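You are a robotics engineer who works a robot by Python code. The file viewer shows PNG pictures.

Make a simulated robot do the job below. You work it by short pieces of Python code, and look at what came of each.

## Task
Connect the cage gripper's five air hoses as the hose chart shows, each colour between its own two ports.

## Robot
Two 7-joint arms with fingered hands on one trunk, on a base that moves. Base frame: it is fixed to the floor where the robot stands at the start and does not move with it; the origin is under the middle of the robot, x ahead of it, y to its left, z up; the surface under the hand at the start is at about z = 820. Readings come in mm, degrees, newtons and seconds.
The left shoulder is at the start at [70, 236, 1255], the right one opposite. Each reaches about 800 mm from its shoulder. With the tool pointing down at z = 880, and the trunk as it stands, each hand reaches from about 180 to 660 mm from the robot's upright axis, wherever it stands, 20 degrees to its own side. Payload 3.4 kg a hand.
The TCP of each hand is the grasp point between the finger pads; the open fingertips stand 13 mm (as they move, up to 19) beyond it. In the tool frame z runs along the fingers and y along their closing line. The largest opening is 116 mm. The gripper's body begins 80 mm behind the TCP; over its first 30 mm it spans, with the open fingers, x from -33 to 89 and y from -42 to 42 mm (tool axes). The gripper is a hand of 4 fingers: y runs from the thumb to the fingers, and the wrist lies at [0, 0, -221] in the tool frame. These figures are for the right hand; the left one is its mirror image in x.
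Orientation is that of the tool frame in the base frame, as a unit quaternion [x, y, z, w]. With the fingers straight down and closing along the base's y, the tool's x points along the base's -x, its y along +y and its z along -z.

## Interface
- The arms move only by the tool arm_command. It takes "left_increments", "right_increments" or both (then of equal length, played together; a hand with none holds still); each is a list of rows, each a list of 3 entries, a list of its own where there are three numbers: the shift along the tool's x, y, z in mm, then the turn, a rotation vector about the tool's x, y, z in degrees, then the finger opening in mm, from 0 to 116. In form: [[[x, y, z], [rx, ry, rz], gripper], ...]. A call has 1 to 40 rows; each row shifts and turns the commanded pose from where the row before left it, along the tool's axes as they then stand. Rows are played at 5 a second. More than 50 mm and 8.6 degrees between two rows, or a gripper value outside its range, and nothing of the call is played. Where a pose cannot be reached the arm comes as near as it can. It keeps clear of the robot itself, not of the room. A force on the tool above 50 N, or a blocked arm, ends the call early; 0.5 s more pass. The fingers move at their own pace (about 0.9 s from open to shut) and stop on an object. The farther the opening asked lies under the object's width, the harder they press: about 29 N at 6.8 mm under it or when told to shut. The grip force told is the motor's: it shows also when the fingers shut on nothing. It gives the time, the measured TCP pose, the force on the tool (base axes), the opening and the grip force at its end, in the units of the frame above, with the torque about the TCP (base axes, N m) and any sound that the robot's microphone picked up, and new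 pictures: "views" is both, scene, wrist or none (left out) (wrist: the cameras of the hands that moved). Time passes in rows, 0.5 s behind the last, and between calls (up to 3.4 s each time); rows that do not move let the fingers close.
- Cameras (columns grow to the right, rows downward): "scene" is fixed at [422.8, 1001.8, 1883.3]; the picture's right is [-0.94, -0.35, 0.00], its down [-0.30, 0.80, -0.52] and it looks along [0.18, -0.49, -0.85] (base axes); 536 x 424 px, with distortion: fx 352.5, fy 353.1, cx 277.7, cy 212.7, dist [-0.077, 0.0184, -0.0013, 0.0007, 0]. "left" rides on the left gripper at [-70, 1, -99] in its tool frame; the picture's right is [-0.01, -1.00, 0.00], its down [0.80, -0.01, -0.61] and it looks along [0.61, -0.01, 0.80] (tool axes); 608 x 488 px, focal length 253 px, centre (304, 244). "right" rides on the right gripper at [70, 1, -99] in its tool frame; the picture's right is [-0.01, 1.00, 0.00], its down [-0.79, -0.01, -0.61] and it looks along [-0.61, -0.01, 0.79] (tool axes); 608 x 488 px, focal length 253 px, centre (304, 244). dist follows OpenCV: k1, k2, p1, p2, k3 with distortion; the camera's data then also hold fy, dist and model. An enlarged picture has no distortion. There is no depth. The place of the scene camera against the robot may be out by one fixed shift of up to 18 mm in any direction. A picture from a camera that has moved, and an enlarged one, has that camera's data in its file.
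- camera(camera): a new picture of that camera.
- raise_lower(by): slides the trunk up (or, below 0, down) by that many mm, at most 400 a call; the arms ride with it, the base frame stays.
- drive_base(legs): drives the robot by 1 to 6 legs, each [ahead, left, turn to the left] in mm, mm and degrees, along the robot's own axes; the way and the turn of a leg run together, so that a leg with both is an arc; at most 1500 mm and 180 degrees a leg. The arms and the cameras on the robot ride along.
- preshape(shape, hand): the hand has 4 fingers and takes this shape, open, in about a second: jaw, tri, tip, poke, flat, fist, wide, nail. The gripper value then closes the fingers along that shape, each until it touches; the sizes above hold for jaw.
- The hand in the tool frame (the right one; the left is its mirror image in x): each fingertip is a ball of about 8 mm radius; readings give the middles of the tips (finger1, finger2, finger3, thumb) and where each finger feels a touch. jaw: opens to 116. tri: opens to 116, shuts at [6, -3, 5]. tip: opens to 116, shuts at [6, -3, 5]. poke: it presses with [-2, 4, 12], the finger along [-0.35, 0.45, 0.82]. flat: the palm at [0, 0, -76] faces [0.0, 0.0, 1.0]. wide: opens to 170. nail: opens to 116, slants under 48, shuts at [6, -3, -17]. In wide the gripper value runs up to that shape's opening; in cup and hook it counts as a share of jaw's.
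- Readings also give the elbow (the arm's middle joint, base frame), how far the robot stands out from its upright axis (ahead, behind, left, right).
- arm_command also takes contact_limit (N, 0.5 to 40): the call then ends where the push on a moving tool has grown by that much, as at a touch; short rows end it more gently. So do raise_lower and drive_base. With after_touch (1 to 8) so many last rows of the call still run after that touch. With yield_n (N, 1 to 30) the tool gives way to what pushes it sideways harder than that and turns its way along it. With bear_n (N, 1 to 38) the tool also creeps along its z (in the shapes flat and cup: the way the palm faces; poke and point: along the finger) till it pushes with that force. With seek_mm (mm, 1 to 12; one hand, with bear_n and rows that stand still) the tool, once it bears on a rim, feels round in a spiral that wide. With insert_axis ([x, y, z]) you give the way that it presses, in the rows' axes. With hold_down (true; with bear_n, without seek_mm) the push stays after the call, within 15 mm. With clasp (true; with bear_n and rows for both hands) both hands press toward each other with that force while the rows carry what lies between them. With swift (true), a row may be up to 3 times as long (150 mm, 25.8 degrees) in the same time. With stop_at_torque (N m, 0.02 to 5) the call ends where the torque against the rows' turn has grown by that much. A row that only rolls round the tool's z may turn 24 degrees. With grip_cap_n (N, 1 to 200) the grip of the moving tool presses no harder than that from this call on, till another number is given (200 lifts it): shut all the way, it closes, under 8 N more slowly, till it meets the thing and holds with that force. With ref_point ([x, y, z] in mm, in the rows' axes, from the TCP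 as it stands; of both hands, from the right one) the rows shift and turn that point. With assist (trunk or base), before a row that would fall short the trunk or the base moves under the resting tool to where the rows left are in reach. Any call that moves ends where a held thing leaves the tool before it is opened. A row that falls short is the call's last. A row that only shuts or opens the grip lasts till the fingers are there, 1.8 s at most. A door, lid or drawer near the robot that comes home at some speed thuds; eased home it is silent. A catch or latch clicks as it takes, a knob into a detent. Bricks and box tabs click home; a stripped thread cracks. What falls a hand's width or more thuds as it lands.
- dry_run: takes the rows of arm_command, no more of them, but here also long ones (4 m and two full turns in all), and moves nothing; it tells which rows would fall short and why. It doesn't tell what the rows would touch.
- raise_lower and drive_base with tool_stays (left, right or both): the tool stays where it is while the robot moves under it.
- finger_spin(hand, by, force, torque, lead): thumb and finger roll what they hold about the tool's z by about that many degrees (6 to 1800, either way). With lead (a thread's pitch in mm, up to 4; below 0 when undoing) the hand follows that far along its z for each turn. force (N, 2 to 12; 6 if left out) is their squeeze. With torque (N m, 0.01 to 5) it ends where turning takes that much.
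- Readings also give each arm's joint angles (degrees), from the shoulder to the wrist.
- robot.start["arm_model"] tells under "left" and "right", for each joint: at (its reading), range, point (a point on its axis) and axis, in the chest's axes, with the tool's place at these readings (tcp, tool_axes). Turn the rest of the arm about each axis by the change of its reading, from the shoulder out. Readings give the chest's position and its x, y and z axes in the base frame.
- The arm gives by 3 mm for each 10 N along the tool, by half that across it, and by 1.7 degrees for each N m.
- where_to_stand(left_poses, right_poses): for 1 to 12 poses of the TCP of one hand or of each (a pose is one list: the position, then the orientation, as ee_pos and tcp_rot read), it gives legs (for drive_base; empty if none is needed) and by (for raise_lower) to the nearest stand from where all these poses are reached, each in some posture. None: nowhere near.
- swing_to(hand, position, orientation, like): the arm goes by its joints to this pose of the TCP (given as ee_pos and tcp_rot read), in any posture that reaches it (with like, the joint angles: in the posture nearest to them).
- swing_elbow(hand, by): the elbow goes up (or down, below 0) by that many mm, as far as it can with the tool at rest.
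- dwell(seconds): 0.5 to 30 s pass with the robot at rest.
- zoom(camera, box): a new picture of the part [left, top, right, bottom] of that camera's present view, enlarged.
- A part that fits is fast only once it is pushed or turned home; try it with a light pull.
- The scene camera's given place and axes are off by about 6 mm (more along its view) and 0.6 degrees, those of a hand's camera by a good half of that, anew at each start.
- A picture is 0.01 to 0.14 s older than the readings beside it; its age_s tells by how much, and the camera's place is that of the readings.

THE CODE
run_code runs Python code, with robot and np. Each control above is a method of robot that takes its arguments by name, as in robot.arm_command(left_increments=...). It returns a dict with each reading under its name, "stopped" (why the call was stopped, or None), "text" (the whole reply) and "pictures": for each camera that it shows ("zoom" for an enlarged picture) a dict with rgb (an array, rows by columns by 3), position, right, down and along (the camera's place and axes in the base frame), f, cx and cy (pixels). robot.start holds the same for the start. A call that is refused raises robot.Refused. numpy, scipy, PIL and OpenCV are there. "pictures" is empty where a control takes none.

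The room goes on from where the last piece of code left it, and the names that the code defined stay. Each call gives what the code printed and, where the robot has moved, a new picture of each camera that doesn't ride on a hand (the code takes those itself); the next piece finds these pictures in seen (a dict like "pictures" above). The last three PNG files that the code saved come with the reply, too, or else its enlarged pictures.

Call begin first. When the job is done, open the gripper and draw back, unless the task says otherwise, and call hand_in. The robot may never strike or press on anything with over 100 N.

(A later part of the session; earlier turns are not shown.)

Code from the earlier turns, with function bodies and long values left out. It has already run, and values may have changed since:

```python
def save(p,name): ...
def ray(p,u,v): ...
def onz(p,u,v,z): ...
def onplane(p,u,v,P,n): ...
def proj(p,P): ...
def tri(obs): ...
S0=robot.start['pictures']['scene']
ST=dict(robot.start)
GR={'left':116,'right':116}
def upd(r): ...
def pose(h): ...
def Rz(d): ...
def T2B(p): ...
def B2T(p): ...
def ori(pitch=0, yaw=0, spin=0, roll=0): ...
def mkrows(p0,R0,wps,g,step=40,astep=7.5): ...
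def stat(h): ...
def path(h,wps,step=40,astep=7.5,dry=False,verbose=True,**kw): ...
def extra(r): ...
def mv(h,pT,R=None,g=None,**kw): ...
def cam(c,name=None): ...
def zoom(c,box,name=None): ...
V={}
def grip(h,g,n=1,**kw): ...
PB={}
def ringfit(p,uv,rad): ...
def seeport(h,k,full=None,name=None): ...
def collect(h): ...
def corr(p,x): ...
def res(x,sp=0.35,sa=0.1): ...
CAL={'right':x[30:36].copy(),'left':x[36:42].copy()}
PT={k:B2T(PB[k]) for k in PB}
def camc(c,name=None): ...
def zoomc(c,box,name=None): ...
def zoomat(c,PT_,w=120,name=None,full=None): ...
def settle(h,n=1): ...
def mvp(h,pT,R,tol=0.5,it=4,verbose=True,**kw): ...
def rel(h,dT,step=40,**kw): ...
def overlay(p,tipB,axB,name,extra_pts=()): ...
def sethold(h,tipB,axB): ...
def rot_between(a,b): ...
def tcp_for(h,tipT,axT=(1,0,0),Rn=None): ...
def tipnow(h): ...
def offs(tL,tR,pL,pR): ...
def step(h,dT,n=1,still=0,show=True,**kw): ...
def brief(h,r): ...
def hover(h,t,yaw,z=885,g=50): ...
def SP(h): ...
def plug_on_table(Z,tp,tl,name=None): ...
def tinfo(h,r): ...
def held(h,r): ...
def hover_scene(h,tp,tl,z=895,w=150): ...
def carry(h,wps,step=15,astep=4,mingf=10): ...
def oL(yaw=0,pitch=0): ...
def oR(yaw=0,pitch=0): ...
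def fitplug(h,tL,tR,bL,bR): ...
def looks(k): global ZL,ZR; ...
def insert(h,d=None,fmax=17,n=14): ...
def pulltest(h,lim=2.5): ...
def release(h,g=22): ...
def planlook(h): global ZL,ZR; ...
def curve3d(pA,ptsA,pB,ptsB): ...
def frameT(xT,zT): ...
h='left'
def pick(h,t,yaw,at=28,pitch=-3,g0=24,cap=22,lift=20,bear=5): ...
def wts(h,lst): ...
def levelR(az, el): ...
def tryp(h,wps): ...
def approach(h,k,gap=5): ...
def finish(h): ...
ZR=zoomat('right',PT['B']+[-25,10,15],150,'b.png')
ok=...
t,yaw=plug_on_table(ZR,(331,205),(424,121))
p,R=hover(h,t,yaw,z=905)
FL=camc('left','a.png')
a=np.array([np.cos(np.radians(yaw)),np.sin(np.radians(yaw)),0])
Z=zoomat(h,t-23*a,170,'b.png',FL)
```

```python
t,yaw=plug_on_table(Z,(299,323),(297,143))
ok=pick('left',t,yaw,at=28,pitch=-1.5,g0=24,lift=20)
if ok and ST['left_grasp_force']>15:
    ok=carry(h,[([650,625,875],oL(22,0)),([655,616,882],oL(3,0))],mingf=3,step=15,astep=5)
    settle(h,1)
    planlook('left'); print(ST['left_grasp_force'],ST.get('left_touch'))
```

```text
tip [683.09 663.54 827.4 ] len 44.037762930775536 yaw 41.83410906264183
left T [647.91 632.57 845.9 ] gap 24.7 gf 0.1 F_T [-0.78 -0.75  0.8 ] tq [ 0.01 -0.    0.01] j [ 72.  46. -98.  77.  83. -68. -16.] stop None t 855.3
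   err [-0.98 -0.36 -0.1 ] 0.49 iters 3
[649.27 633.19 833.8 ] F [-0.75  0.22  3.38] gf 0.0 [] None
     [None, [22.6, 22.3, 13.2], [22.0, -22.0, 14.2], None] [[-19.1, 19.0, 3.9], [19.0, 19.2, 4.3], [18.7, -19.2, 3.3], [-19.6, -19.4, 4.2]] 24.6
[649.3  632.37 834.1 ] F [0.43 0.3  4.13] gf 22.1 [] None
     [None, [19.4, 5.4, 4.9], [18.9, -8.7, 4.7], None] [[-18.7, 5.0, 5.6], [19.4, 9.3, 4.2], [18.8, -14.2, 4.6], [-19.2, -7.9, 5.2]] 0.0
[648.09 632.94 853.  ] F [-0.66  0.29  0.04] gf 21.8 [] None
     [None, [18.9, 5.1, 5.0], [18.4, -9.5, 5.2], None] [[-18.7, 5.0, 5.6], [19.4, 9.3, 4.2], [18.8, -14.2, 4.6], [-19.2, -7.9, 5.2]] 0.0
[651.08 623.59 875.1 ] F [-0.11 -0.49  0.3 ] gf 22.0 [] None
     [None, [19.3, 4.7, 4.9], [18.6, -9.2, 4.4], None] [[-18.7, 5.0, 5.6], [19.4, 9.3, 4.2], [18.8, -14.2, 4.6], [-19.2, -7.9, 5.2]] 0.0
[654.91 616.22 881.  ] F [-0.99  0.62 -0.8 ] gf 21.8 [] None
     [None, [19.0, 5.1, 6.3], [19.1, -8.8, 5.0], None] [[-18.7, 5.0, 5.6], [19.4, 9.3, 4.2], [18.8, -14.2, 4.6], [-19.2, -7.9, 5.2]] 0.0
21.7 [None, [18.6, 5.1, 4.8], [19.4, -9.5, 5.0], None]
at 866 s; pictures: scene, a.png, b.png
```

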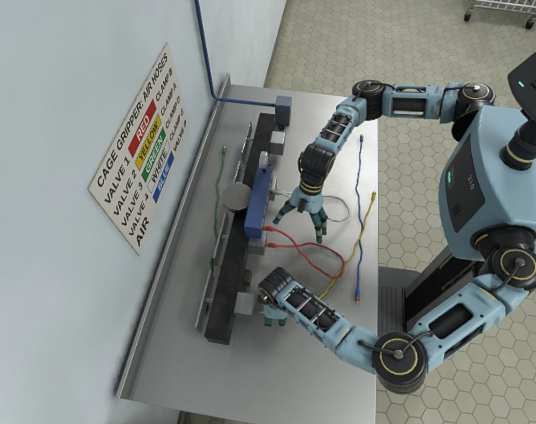

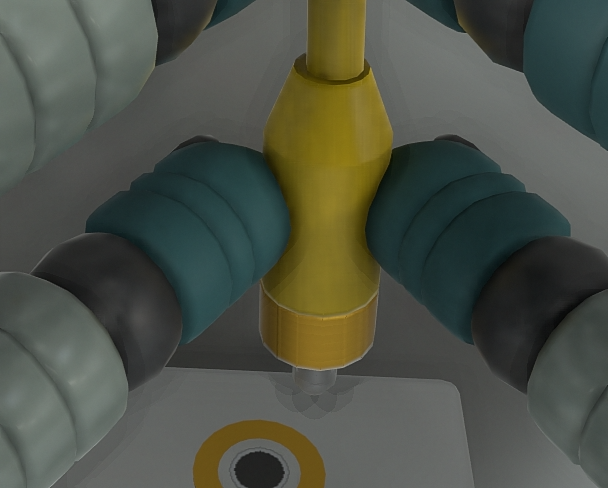

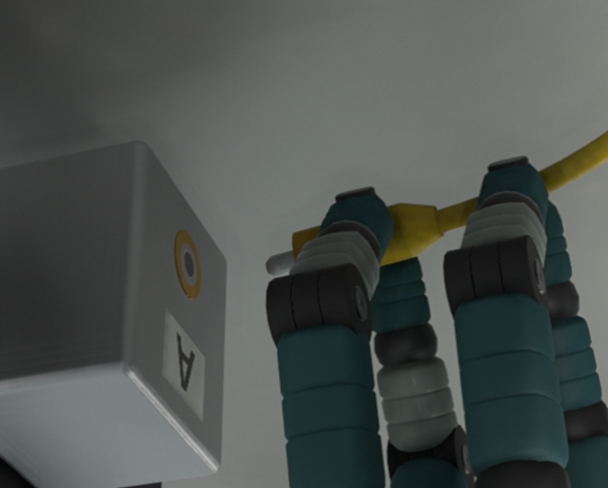

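```python
fitplug('left',(314,392),(266,267),(333,70),(440,221))
approach('left','A')
```

```text
tip [701.24 619.99 877.73] [0.42, 0.42] tail [655.91 618.19 874.52] [0.48, 0.48] ax [1.   0.04 0.07] len 45.48611735699612
hold (array([46.34, -1.2 ,  3.36]), array([ 1.  ,  0.01, -0.07]))
[669.22 612.82 882.3 ] F [ 0.02  0.11 -0.57] gf 22.3 [] None
     [None, [18.4, 3.5, 4.6], [19.0, -9.2, 4.7], None] [[-18.7, 5.0, 5.6], [19.4, 9.3, 4.2], [18.8, -14.2, 4.6], [-19.2, -7.9, 5.2]] 0.0
(array([715.23, 614.56, 875.97]), array([ 1., -0.,  0.]))
at 868 s; pictures: scene, a.png, b.png
```

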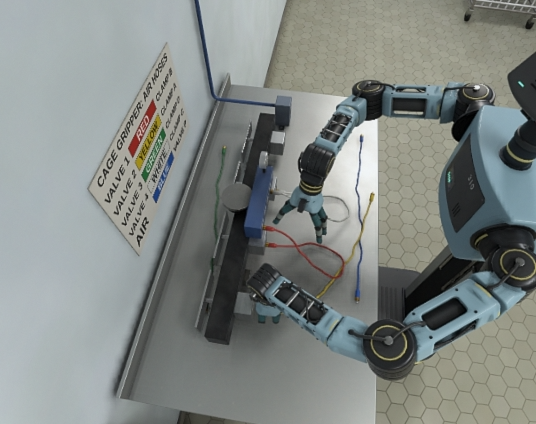

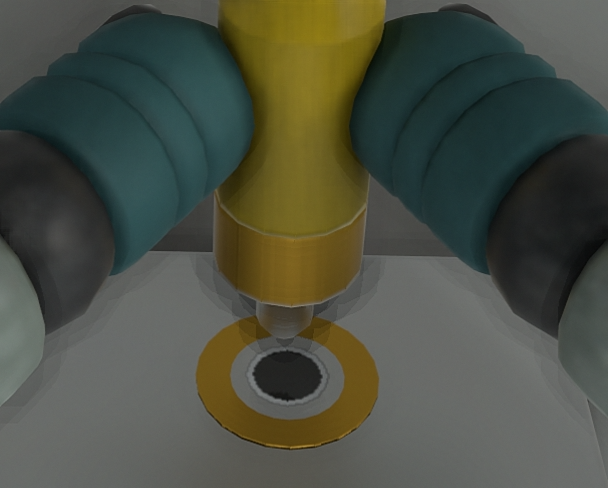

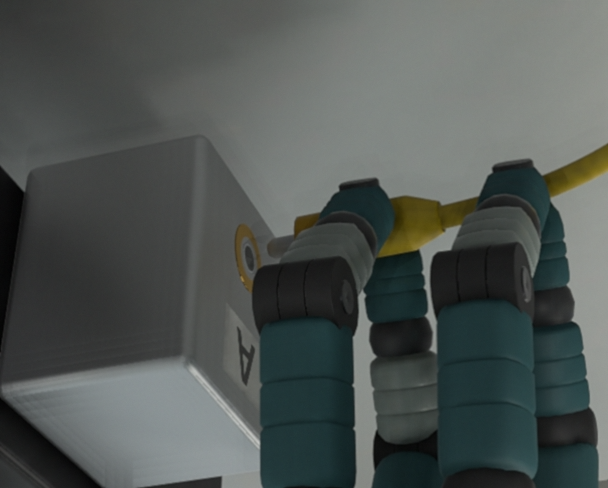

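```python
d=offs((284,335),(267,249),(287,375),(248,257))
ok=insert('left',d)
looks('A')
```

```text
tip [714.76 613.49 875.25] [0.37, 0.37] port [719.86 614.04 875.97] [0.04, 0.04] port-tip [5.1  0.55 0.72]
[670.52 613.15 882.6 ] F [-0.17 -0.02 -0.23] gf 21.4 [] None
[672.85 614.49 882.9 ] F [-0.28 -0.23 -0.31] gf 21.5 [] None
[674.9  612.61 883.  ] F [-0.39 -0.28 -0.14] gf 21.9 [] None
[676.69 613.76 884.3 ] F [-2.8  -1.16  0.35] gf 22.7 [] None
[678.   615.11 883.  ] F [-4.61 -1.56 -0.21] gf 22.0 [] None
[678.   615.11 884.3 ] F [-6.22 -1.03 -0.27] gf 22.2 [] None
[679.37 613.39 884.  ] F [-9.4  -0.56  0.33] gf 22.1 [] None
[683.41 613.64 883.7 ] F [-10.14   0.01   0.7 ] gf 21.7 [] None
[684.16 613.78 883.  ] F [-9.33 -0.32  0.67] gf 22.4 ['heard: snap'] None
SNAP after 15.128782913245004
at 877 s; pictures: scene, a.png, b.png
```

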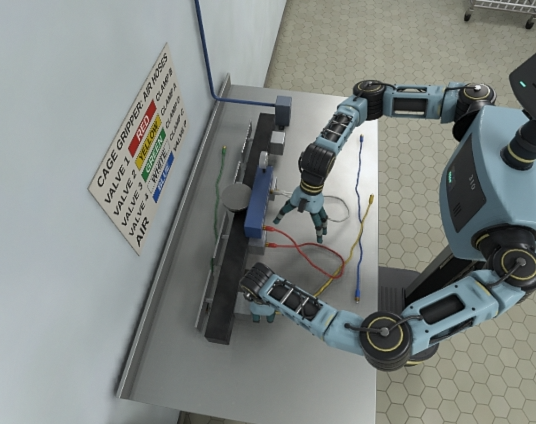

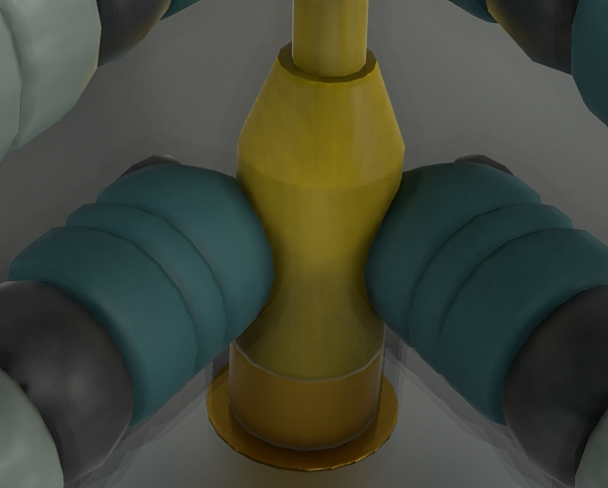

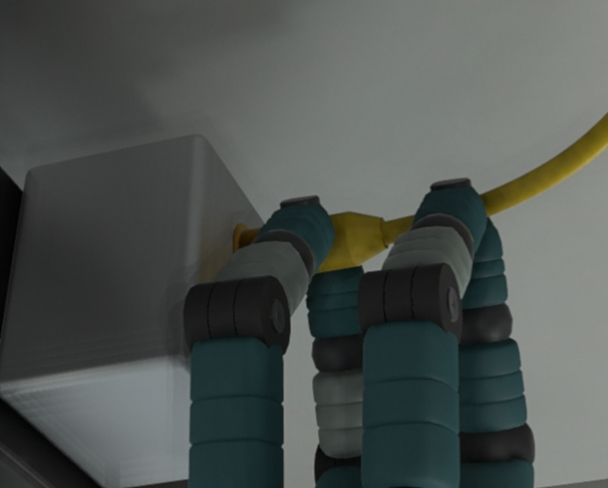

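```python
def finish(h):
    ok=False
    for i in range(12):
        r=step(h,[-1.2,0,0],1,2,show=False); f=B2T(r[h+'_mean force'])
        if f[0]>1.5: ok=True; break
    print('pulled',f); 
    for i in range(10):
        r=step(h,[1.4,0,0],1,2,show=False); f=B2T(r[h+'_mean force'])
        if f[0]<-10.5 or not held(h,r): break
    print('pushed',f)
    r=step(h,[-4,0,0],2,1,show=False); brief(h,r)
    return ok
if finish('left'): release('left')
ZR=zoomat('right',PT['A']+[-15,0,0],101,'c.png')
mv('left',[615,560,1010],oL(-68,20),g=116,verbose=False)
mv('right',[560,250,1030],oR(0,0),g=50,verbose=False)
mv('right',[480,200,960],oR(-100,0),g=50,verbose=False)
zoom('scene',[300,160,420,340],'a.png')
```

```text
pulled [ 4.08 -1.07  0.41]
pushed [-11.68  -0.05   2.74]
[683.62 613.18 883.3 ] F [-4.8   0.53  0.9 ] gf 22.3 [] None
[683.87 612.92 883.5 ] F [-0.61  0.34  0.21] gf 0.1 [] None
     None [[-19.2, 19.5, 3.7], [19.1, 18.7, 5.4], [19.3, -19.6, 5.3], [-18.8, -19.0, 5.0]] 23.6
[684.15 611.84 908.3 ] F [0.34 0.13 0.  ] gf 0.2 [] None
[642.41 614.72 948.  ] F [ 0.47 -0.2   0.3 ] gf 0.0 [] None
at 899 s; pictures: scene, c.png, a.png
```

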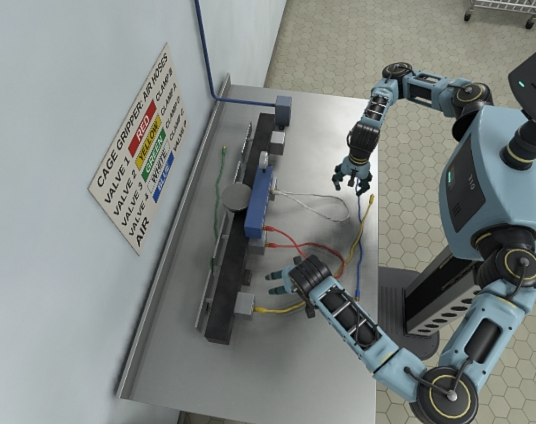

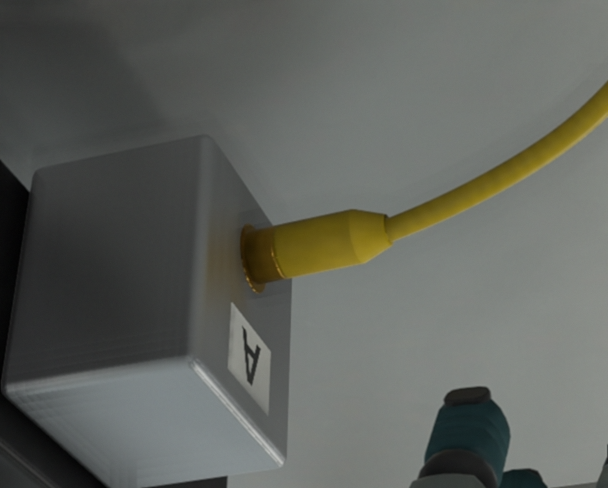

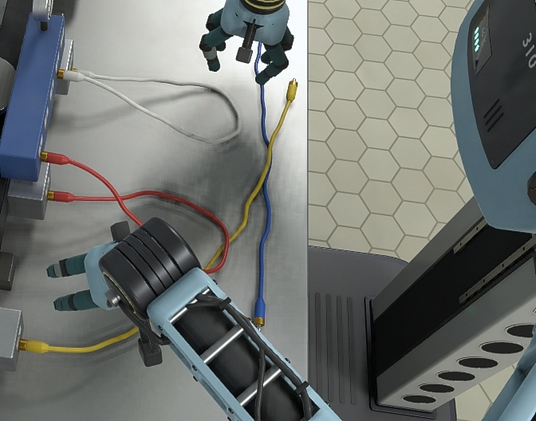

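```python
mv('left',[600,640,1030],oL(-115,12),verbose=False); settle('left',2)
FL=camc('left','c.png')
h='right'
Z=hover_scene('right',(372.5,194),(370.5,203),z=890,w=170)
```

```text
[372.45 126.85 827.  ] -99.7306419640496
right T [419.1 175.7 950.3] gap 49.8 gf 0.0 F_T [-0.36 -0.23  0.3 ] tq [-0.02 -0.02 -0.01] j [ 50.  63. -72. 144.  65. -93.  88.] stop None t 902.6
   err [40.23 11.4  60.3 ] ang 0.3
   > right hand out of reach, approached as far as the arm can: row 1 (row 1: joint 4 at its end (1 is at the shoulder); short by 19.0 mm and 0.0 degrees)
   > right joints allow a turn about the tool's z of: [100.0, -260.0]
at 903 s; pictures: scene, c.png, a.png, b.png
```

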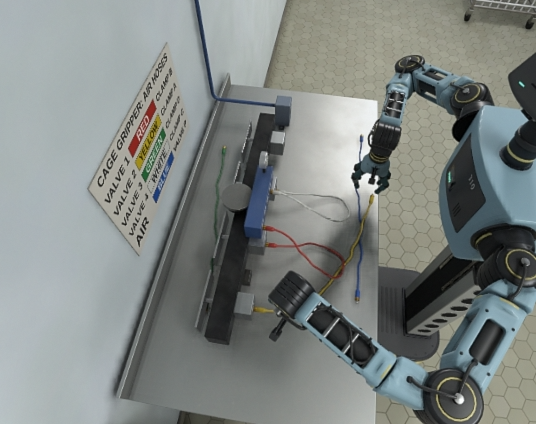

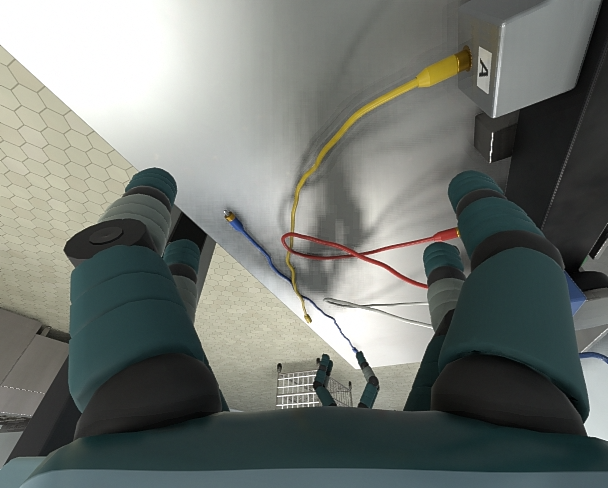

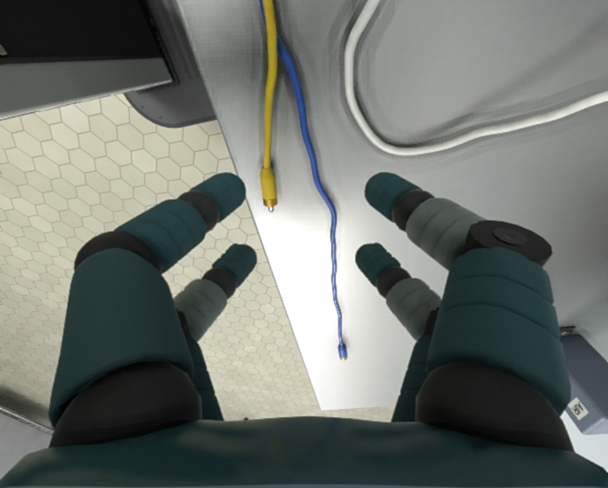

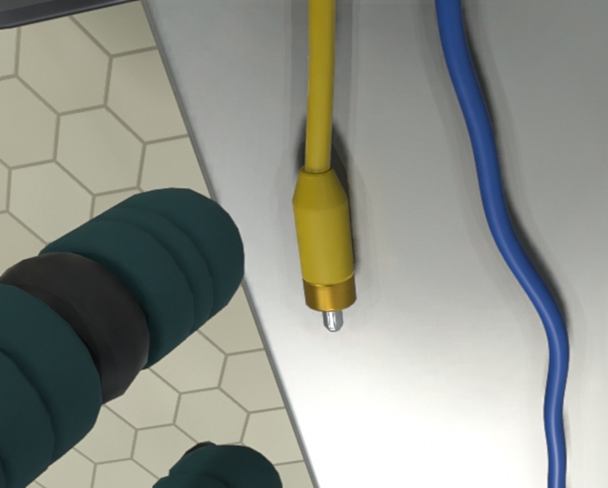

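```python
t,yaw=plug_on_table(Z,(334,329),(317,170))
mv('right',[560,60,1030],oR(0,0),g=116,verbose=False)
mv('right',[640,90,1000],oR(75,22),verbose=False)
h='left'; GR[h]=50
p,R=hover(h,t,yaw,z=890)
print(tryp(h,[(T2B([480,380,1000]),oL(-100,0)),(T2B(p+[0,0,30]),R),(T2B(p+[0,0,-55]),R)]))
```

```text
tip [377.03 121.95 827.4 ] len 44.62299551347653 yaw -99.35133374132619
left hand would fall short: row 2, 3 (row 2: the arm would meet the robot's body; short by 4.0 mm and 0.0 degrees; the last pose is in reach with the trunk moved by -150.
at 909 s; pictures: scene
```

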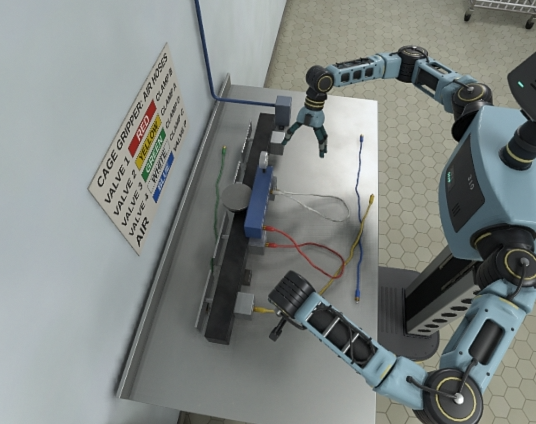

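```python
r=upd(robot.drive_base(legs=[[0,-150,0]],tool_stays='right')); print(r['robot x, y, heading'],r['stopped'])
print(tryp(h,[(T2B([480,330,1000]),oL(-100,0)),(T2B(p+[0,0,30]),R),(T2B(p+[0,0,-55]),R)]))
path(h,[(T2B([480,330,1000]),oL(-100,0)),(T2B(p+[0,0,30]),R),(T2B(p),R)]); settle(h,2)
FL=camc('left','a.png'); a=np.array([np.cos(np.radians(yaw)),np.sin(np.radians(yaw)),0])
Z=zoomat(h,t-23*a,170,'b.png',FL)
```

```text
[92.3, 222.8, 12.8] None
every row is in reach
left T [382.31 157.46 890.4 ] gap 49.8 gf 0.1 F_T [ 0.21 -0.45  0.1 ] tq [ 0.01 -0.    0.01] j [  70.    8. -104.  116.   65.  -84.  -78.] stop None t 916.8
   err [-0.78 -1.3   0.4 ] ang 0.13
   > left joints allow a turn about the tool's z of: [100.0, -280.0]
at 917 s; pictures: scene, a.png, b.png
```

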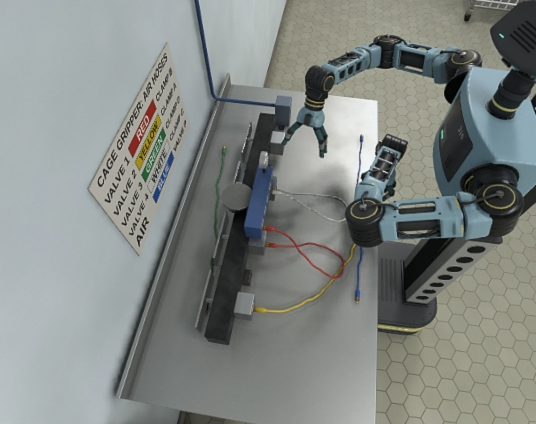

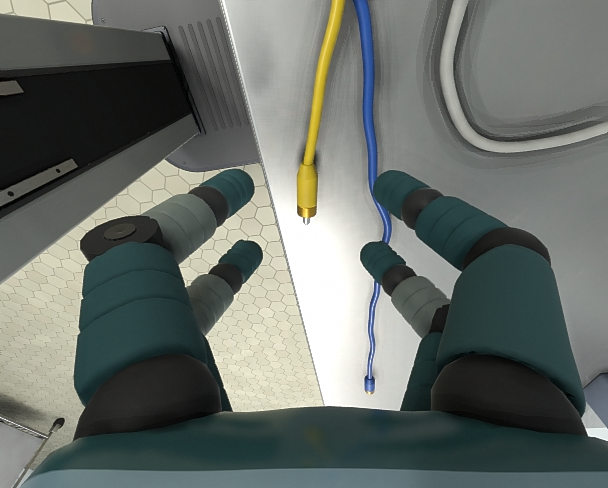

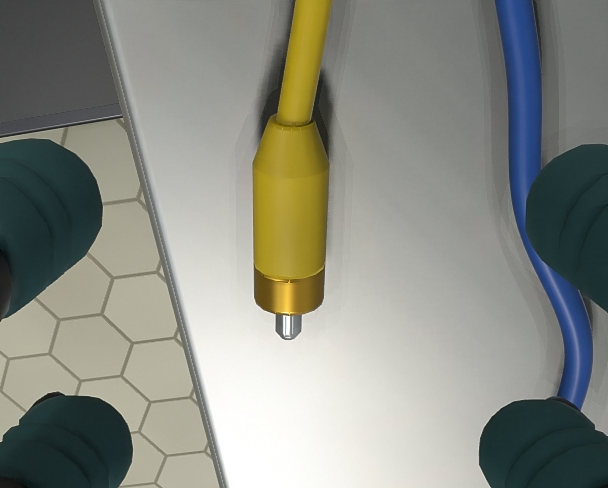

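```python
t,yaw=plug_on_table(Z,(289,337),(294,120))
ok=pick('left',t,yaw,at=29,pitch=-1.5,g0=22,lift=20)
if ok and ST['left_grasp_force']>15:
    ok=carry(h,[([400,225,915],oL(-90,0)),([455,290,970],oL(-65,0)),([560,330,975],oL(-30,0)),([655,347,963],oL(-4,0))],mingf=3,step=20,astep=5)
    settle(h,1)
    planlook('left'); print(ST['left_grasp_force'],ST.get('left_touch'))
```

```text
tip [374.51 123.63 827.4 ] len 45.18638138562835 yaw -99.43537415039292
left T [381.57 170.11 845.7 ] gap 21.4 gf 0.0 F_T [-0.15  0.24 -0.5 ] tq [-0.01  0.    0.02] j [  67.    9. -109.  112.   60.  -80.  -80.] stop None t 920.1
   err [-0.73 -0.35 -0.3 ] 0.33 iters 2
[383.12 170.18 835.9 ] F [0.15 0.44 2.99] gf 0.1 [] None
     [None, [23.1, 20.1, 13.4], [23.1, -19.8, 13.8], None] [[-19.1, 19.0, 3.2], [19.5, 18.2, 5.3], [19.0, -17.3, 4.2], [-19.1, -19.7, 4.8]] 21.2
[382.51 168.78 834.1 ] F [1.3  0.07 5.19] gf 21.7 [] None
     [None, [19.3, 9.0, 5.6], [19.5, -5.3, 4.9], [-13.8, -8.5, 14.1]] [[-19.2, 10.1, 5.1], [18.8, 12.8, 3.7], [18.8, -10.3, 4.3], [-19.3, -8.3, 4.6]] 1.8
[382.04 170.41 853.  ] F [0.25 0.58 0.09] gf 22.1 [] None
     [None, [18.1, 8.0, 5.0], [18.7, -4.7, 4.4], None] [[-19.2, 10.1, 5.1], [18.8, 12.8, 3.7], [18.8, -10.3, 4.3], [-19.3, -8.3, 4.6]] 1.7
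[400.17 224.91 914.5 ] F [ 0.73  0.56 -1.1 ] gf 22.1 [] None
     [None, [17.9, 7.6, 5.3], [19.1, -5.5, 4.7], None] [[-19.2, 10.1, 5.1], [18.8, 12.8, 3.7], [18.8, -10.3, 4.3], [-19.3, -8.3, 4.6]] 1.7
[453.06 287.86 970.9 ] F [ 0.31  0.03 -0.4 ] gf 21.9 [] None
     [None, [17.9, 8.3, 5.2], [18.8, -4.4, 5.4], None] [[-19.2, 10.1, 5.1], [18.8, 12.8, 3.7], [18.8, -10.3, 4.3], [-19.3, -8.3, 4.6]] 1.7
[562.09 330.28 975.5 ] F [ 0.06 -0.22  0.1 ] gf 22.4 [] None
     [None, [17.9, 7.8, 4.9], [18.8, -5.1, 4.5], None] [[-19.2, 10.1, 5.1], [18.8, 12.8, 3.7], [18.8, -10.3, 4.3], [-18.8, -8.0, 4.7]] 1.7
[655.06 346.7  960.8 ] F [ 0.36 -0.69 -0.1 ] gf 21.9 [] None
     [None, [18.1, 8.1, 4.8], [18.7, -5.0, 4.8], None] [[-19.2, 10.1, 5.1], [18.8, 12.8, 3.7], [18.8, -10.3, 4.3], [-18.8, -8.0, 4.7]] 1.7
22.5 [None, [18.4, 7.7, 5.0], [19.7, -4.9, 5.1], None]
at 936 s; pictures: scene, a.png, b.png
```

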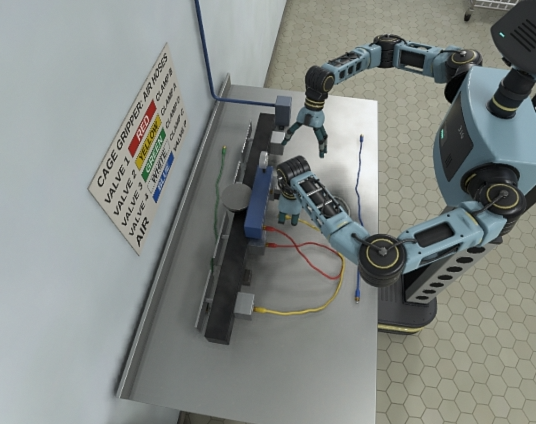

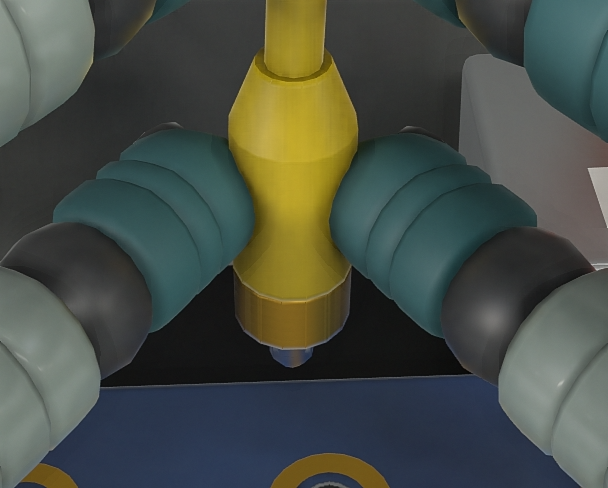

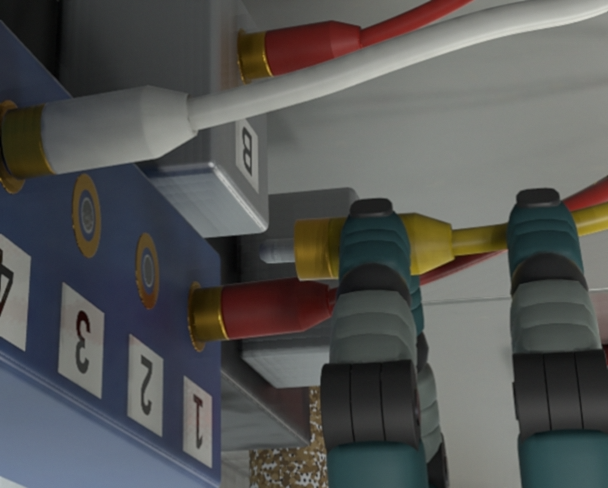

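```python
fitplug('left',(292,364),(260,251),(294,63),(452,243))
approach('left','2')
```

```text
tip [700.57 342.46 954.93] [0.56, 0.56] tail [655.38 344.91 956.04] [0.79, 0.79] ax [ 1.   -0.05 -0.02] len 45.26851650683093
hold (array([45.71,  0.97,  5.95]), array([ 1.  , -0.01,  0.03]))
[679.05 350.72 959.3 ] F [ 0.18  0.11 -0.24] gf 21.9 [] None
     [None, [18.3, 7.7, 5.7], [18.9, -4.9, 4.8], None] [[-19.2, 10.1, 5.1], [18.8, 12.8, 3.7], [18.8, -10.3, 4.3], [-18.8, -8.0, 4.7]] 1.7
(array([724.86, 349.18, 954.28]), array([ 1.  ,  0.  , -0.01]))
at 938 s; pictures: scene, a.png, b.png
```

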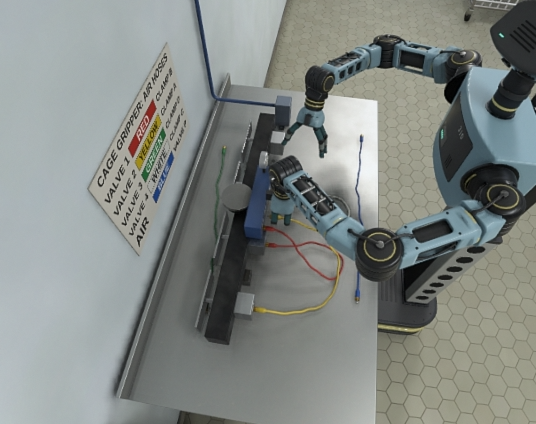

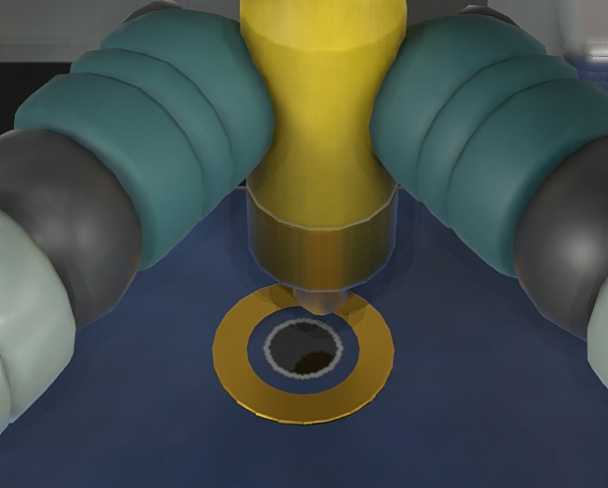

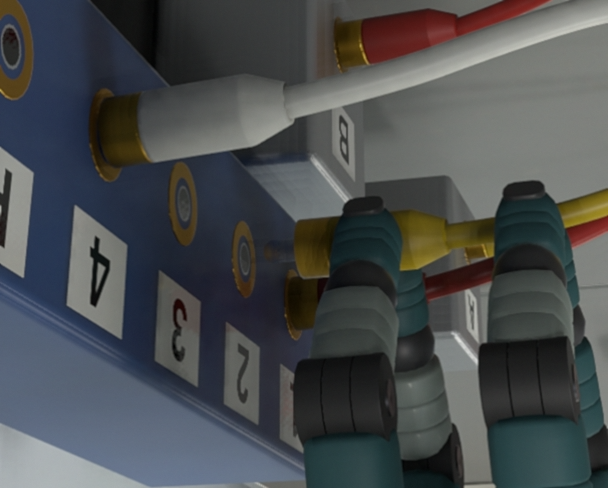

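```python
d=offs((321,311),(263,251),(303,349),(244,259))
ok=insert('left',d)
looks('2')
```

```text
tip [725.6  348.8  953.94] [0.57, 0.57] port [729.64 347.03 955.78] [0.9, 0.9] port-tip [ 4.04 -1.76  1.84]
[680.88 348.28 963.  ] F [ 0.28 -0.14 -0.34] gf 22.3 [] None
[683.54 349.24 963.4 ] F [ 0.12 -0.04 -0.11] gf 22.0 [] None
[683.61 350.04 962.6 ] F [-0.35 -0.02 -0.45] gf 21.6 [] None
[685.1 348.9 962.3] F [-2.87  0.01 -0.16] gf 22.2 [] None
[687.99 348.07 963.  ] F [-4.43  0.57 -0.38] gf 22.7 [] None
[688.36 347.89 963.9 ] F [-6.64  1.04 -0.55] gf 22.4 [] None
[689.27 348.31 962.1 ] F [-9.16  0.67 -0.01] gf 21.5 [] None
[691.25 349.41 962.5 ] F [-10.23   0.11   0.06] gf 21.9 [] None
[693.71 348.47 964.3 ] F [-9.18  0.09 -0.61] gf 21.8 ['heard: snap'] None
SNAP after 13.842300633074956
at 947 s; pictures: scene, a.png, b.png
```

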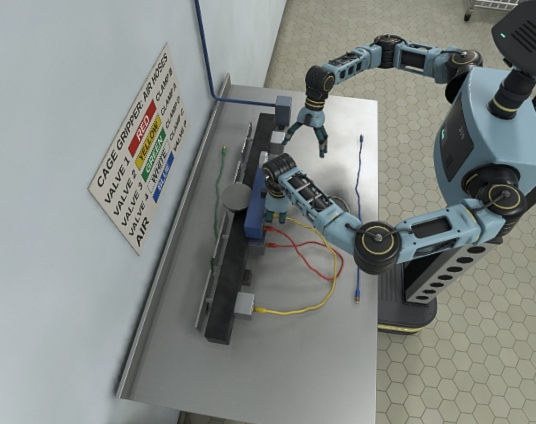

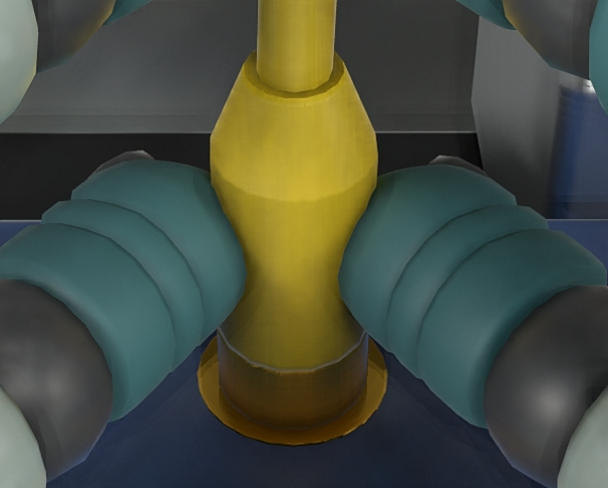

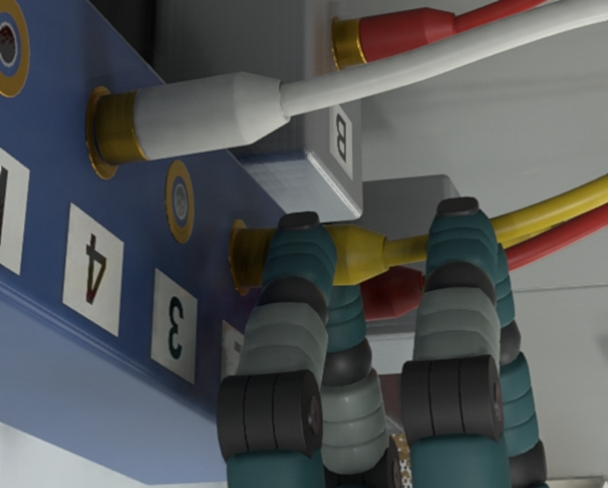

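```python
if finish('left'): release('left',21)
ZR=zoomat('right',PT['2']+[-15,0,0],101,'c.png')
Va=corr(V['a'],CAL['right'])
print('AIR top',B2T(onplane(Va,200,287,PB['AIR'],T2B([1,0,0]))),'valve top',B2T(onplane(corr(V['c'],CAL['right']),320,330,PB['3'],T2B([1,0,0]))),'clamp top',B2T(onplane(Va,358,261,PB['D'],T2B([1,0,0]))))
mv('left',[600,300,1050],oL(-30,0),g=116,verbose=False)
h='right'
mv(h,[560,-60,1000],oR(0,0),g=50,verbose=False)
mv(h,[480,-120,960],oR(-90,0),g=50,verbose=False)
zoom('scene',[320,100,400,180],'a.png')
```

```text
pulled [ 3.47  0.32 -0.88]
pushed [-10.69   0.88  -0.61]
[694.55 348.09 962.1 ] F [-1.72  0.58 -0.1 ] gf 21.9 [] None
[694.8  347.83 962.4 ] F [-0.5   0.04 -0.19] gf 0.0 [] None
     None [[-19.0, 18.9, 3.6], [19.0, 19.0, 4.0], [19.2, -18.8, 4.8], [-18.3, -18.9, 4.0]] 22.4
[691.64 347.9  987.5 ] F [-0.06 -0.29  0.3 ] gf 0.1 [] None
[ 650.88  347.71 1027.9 ] F [-0.59  0.13 -0.6 ] gf 0.0 [] None
AIR top [ 720.61 -183.37  950.25] valve top [730.07 304.23 994.73] clamp top [720.17 -12.11 921.59]
at 966 s; pictures: scene, c.png, a.png
```

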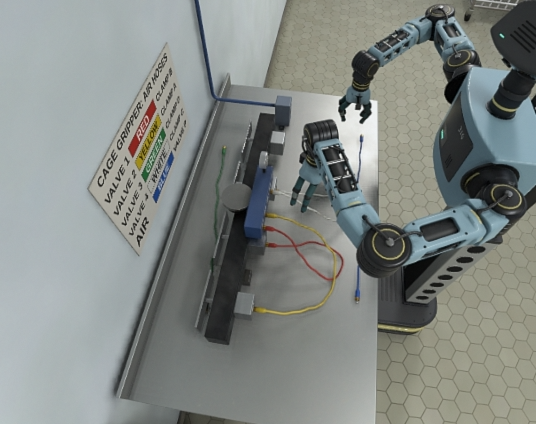

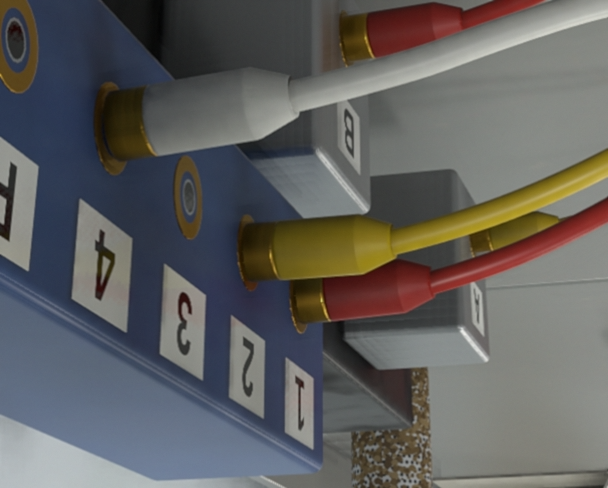

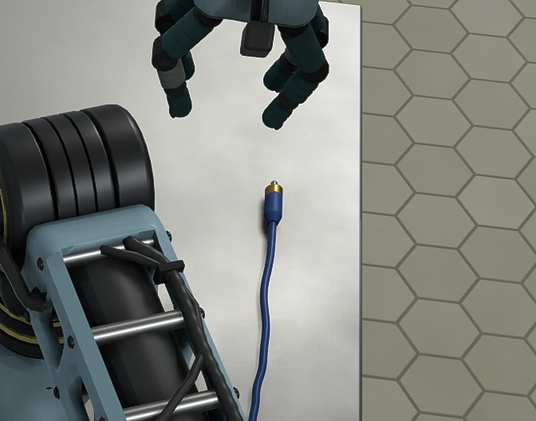

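```python
mv('left',[620,90,1000],oL(-70,20),verbose=False)
mv('left',[615,20,905],oL(-70,28))
t=B2T(onz(S0,361.5,134.5,827))+[-16,2,0]; yaw=-90
p,R=hover(h,t,yaw,z=880); mv(h,p+[15,0,0],R); settle(h,2)
FR=camc('right','a.png'); Z=zoomat(h,t+[0,23,0],170,'b.png',FR)
```

```text
left T [614.49  18.97 904.4 ] gap 115.1 gf 0.0 F_T [-0.43 -0.11  0.2 ] tq [-0.01  0.01  0.  ] j [ 68.  -3. -90.  68.  68. -55. -88.] stop None t 969.3
   err [-0.51 -1.03 -0.6 ] ang 0.24
   > left joints allow a turn about the tool's z of: [80.0, -260.0]
right T [ 433.3  -126.73  879.5 ] gap 49.8 gf 0.1 F_T [-0.01  0.92 -0.1 ] tq [-0.   -0.01  0.  ] j [ 42.  91. -76. 134.  65. -65.  49.] stop None t 970.5
   err [ 0.1 -1.3 -0.5] ang 0.24
   > right joints allow a turn about the tool's z of: [120.0, -220.0]
at 971 s; pictures: scene, a.png, b.png
```

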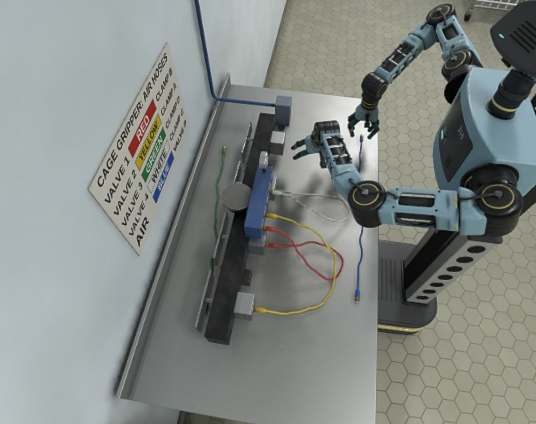

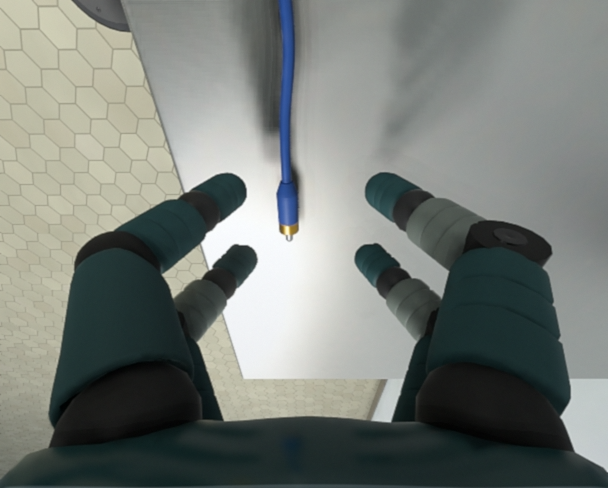

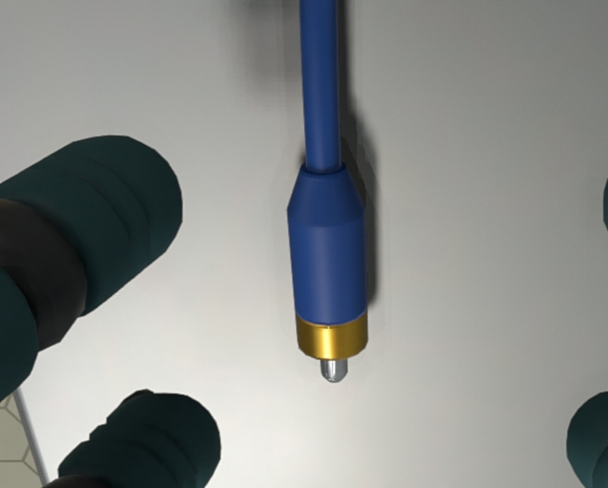

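```python
t,yaw=plug_on_table(Z,(335,380),(323,167))
ok=pick('right',t,yaw,at=29.5,pitch=-1.5,g0=24,lift=20)
if ok and ST['right_grasp_force']>15:
    ok=carry(h,[([470,-190,870],oR(-70,0)),([560,-225,878],oR(-35,0)),([655,-197,882],oR(-3,0))],mingf=3,step=20,astep=5)
    settle(h,1)
    planlook('right'); print(ST['right_grasp_force'],ST.get('right_touch'))
```

```text
tip [ 421.96 -170.94  827.4 ] len 45.727612266729174 yaw -89.84100730223341
right T [ 421.93 -123.04  845.8 ] gap 23.2 gf 0.0 F_T [ 0.34  0.13 -1.  ] tq [-0.02 -0.01  0.01] j [ 38.  89. -79. 131.  60. -60.  50.] stop None t 974.3
   err [ 0.1  -0.34 -0.2 ] 0.36 iters 2
[ 422.05 -122.97  833.7 ] F [ 0.12 -0.45  2.65] gf 0.1 [] None
     [None, [-22.6, 20.8, 13.0], [-23.3, -22.1, 13.3], None] [[19.3, 20.4, 4.8], [-19.1, 18.3, 3.9], [-19.1, -19.6, 4.2], [19.6, -19.9, 5.0]] 24.6
[ 420.75 -123.3   833.7 ] F [ 0.06 -0.15  5.03] gf 22.3 [] None
     [[14.3, 10.2, 14.7], [-17.5, 6.6, 5.1], [-19.3, -5.7, 6.0], [14.2, -7.3, 15.2]] [[19.3, 9.1, 5.8], [-19.2, 12.4, 4.1], [-19.1, -10.9, 4.1], [19.7, -7.2, 6.3]] 0.0
[ 420.38 -123.12  851.6 ] F [-0.12 -0.19 -0.22] gf 22.0 [] None
     [None, [-18.7, 7.4, 5.0], [-19.0, -6.5, 5.0], None] [[19.3, 9.1, 5.8], [-19.2, 12.4, 4.1], [-19.1, -10.9, 4.1], [19.7, -7.2, 6.3]] 0.0
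[ 472.31 -190.51  870.5 ] F [ 0.69 -1.07 -0.8 ] gf 22.0 [] None
     [None, [-18.3, 6.9, 6.0], [-18.7, -5.9, 6.3], None] [[19.3, 9.1, 5.8], [-19.2, 12.4, 4.1], [-19.1, -10.9, 4.1], [19.7, -7.2, 6.3]] 0.0
[ 558.73 -223.32  878.5 ] F [ 0.52 -0.42 -0.7 ] gf 18.4 [] None
     [None, [-18.9, 6.9, 6.2], [-19.6, -6.1, 5.6], None] [[19.3, 9.1, 5.8], [-18.9, 11.6, 5.2], [-19.1, -10.9, 4.1], [19.3, -8.2, 6.9]] 0.0
[ 655.66 -196.6   882.7 ] F [0.03 0.61 0.5 ] gf 5.4 [] None
     [None, [-18.4, 7.2, 7.2], [-18.3, -6.0, 6.6], None] [[18.6, 10.2, 6.1], [-18.9, 11.6, 5.2], [-18.5, -10.9, 5.2], [19.3, -8.2, 6.9]] 0.0
4.9 [None, [-17.3, 7.6, 7.7], [-18.4, -6.1, 7.2], None]
at 988 s; pictures: scene, a.png, b.png
```

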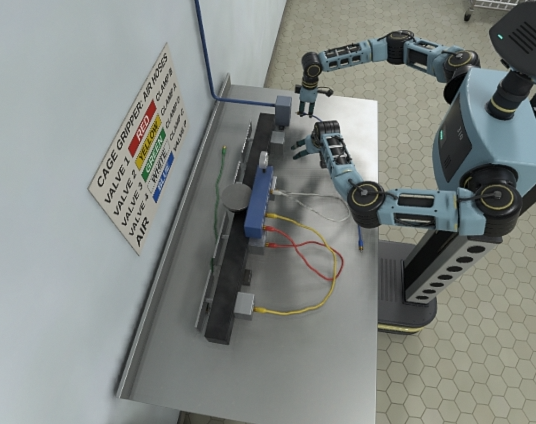

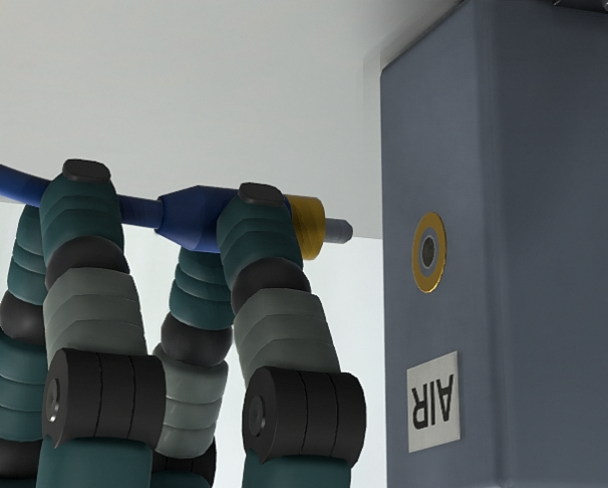

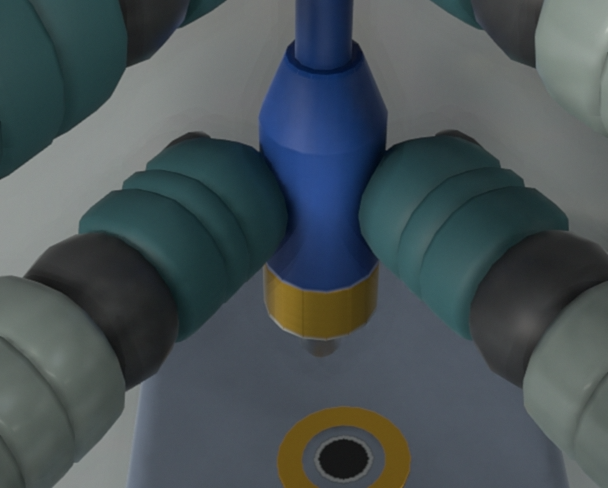

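```python
fitplug('right',(353,232),(321,355),(159,214),(324,55))
approach('right','AIR',gap=4)
```

```text
tip [ 701.07 -197.41  872.8 ] [0.65, 0.65] tail [ 655.69 -194.89  873.7 ] [0.72, 0.72] ax [ 1.   -0.06 -0.02] len 45.45622352499902
hold (array([-45.46,   1.66,   9.68]), array([-1.  , -0.  ,  0.03]))
[ 669.48 -199.89  883.7 ] F [-0.14 -0.07 -0.33] gf 4.5 [] None
     [None, [-18.6, 7.0, 7.1], [-18.9, -5.6, 6.5], None] [[18.6, 10.2, 6.1], [-18.9, 11.6, 5.2], [-18.5, -10.9, 5.2], [19.3, -8.2, 6.9]] 0.0
(array([ 715.13, -197.79,  875.04]), array([ 1.,  0., -0.]))
at 990 s; pictures: scene, a.png, b.png
```

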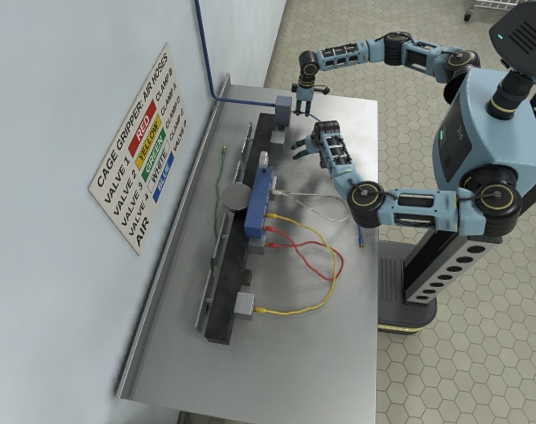

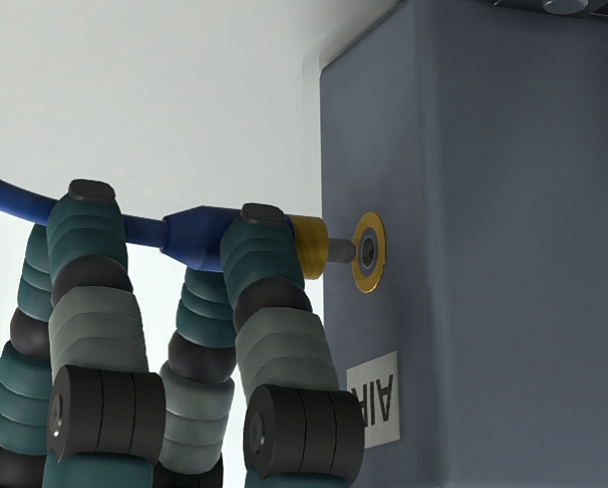

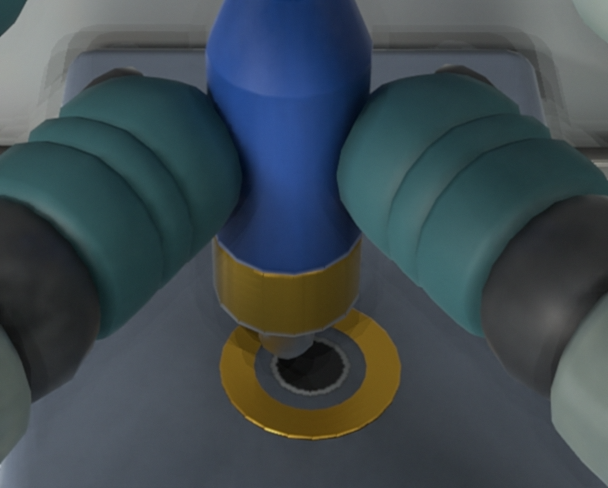

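```python
d=offs((357,251),(285,355),(368,252),(310,365))
ok=insert('right',d)
looks('AIR')
```

```text
tip [ 717.75 -198.82  875.66] [1.1, 1.1] port [ 719.12 -196.31  876.11] [0.82, 0.82] port-tip [1.37 2.51 0.45]
[ 672.06 -196.46  883.5 ] F [ 0.05  0.4  -0.36] gf 5.2 [] None
[ 673.74 -196.72  884.2 ] F [-1.01 -0.2  -0.11] gf 4.9 [] None
[ 675.81 -197.58  885.4 ] F [-2.9  -0.01 -0.13] gf 4.6 [] None
[ 676.16 -197.86  884.3 ] F [-4.98 -0.25 -0.28] gf 5.0 [] None
[ 678.88 -197.12  884.7 ] F [-6.81 -0.22  0.26] gf 4.7 [] None
[ 679.7  -196.17  886.1 ] F [-9.23 -0.16  1.01] gf 5.3 [] None
[ 681.1  -196.78  885.  ] F [-11.64  -0.47   0.88] gf 5.2 [] None
[ 683.93 -197.39  884.3 ] F [-8.74  0.09  0.28] gf 5.5 ['heard: snap'] None
SNAP after 13.778903194138252
at 998 s; pictures: scene, a.png, b.png
```

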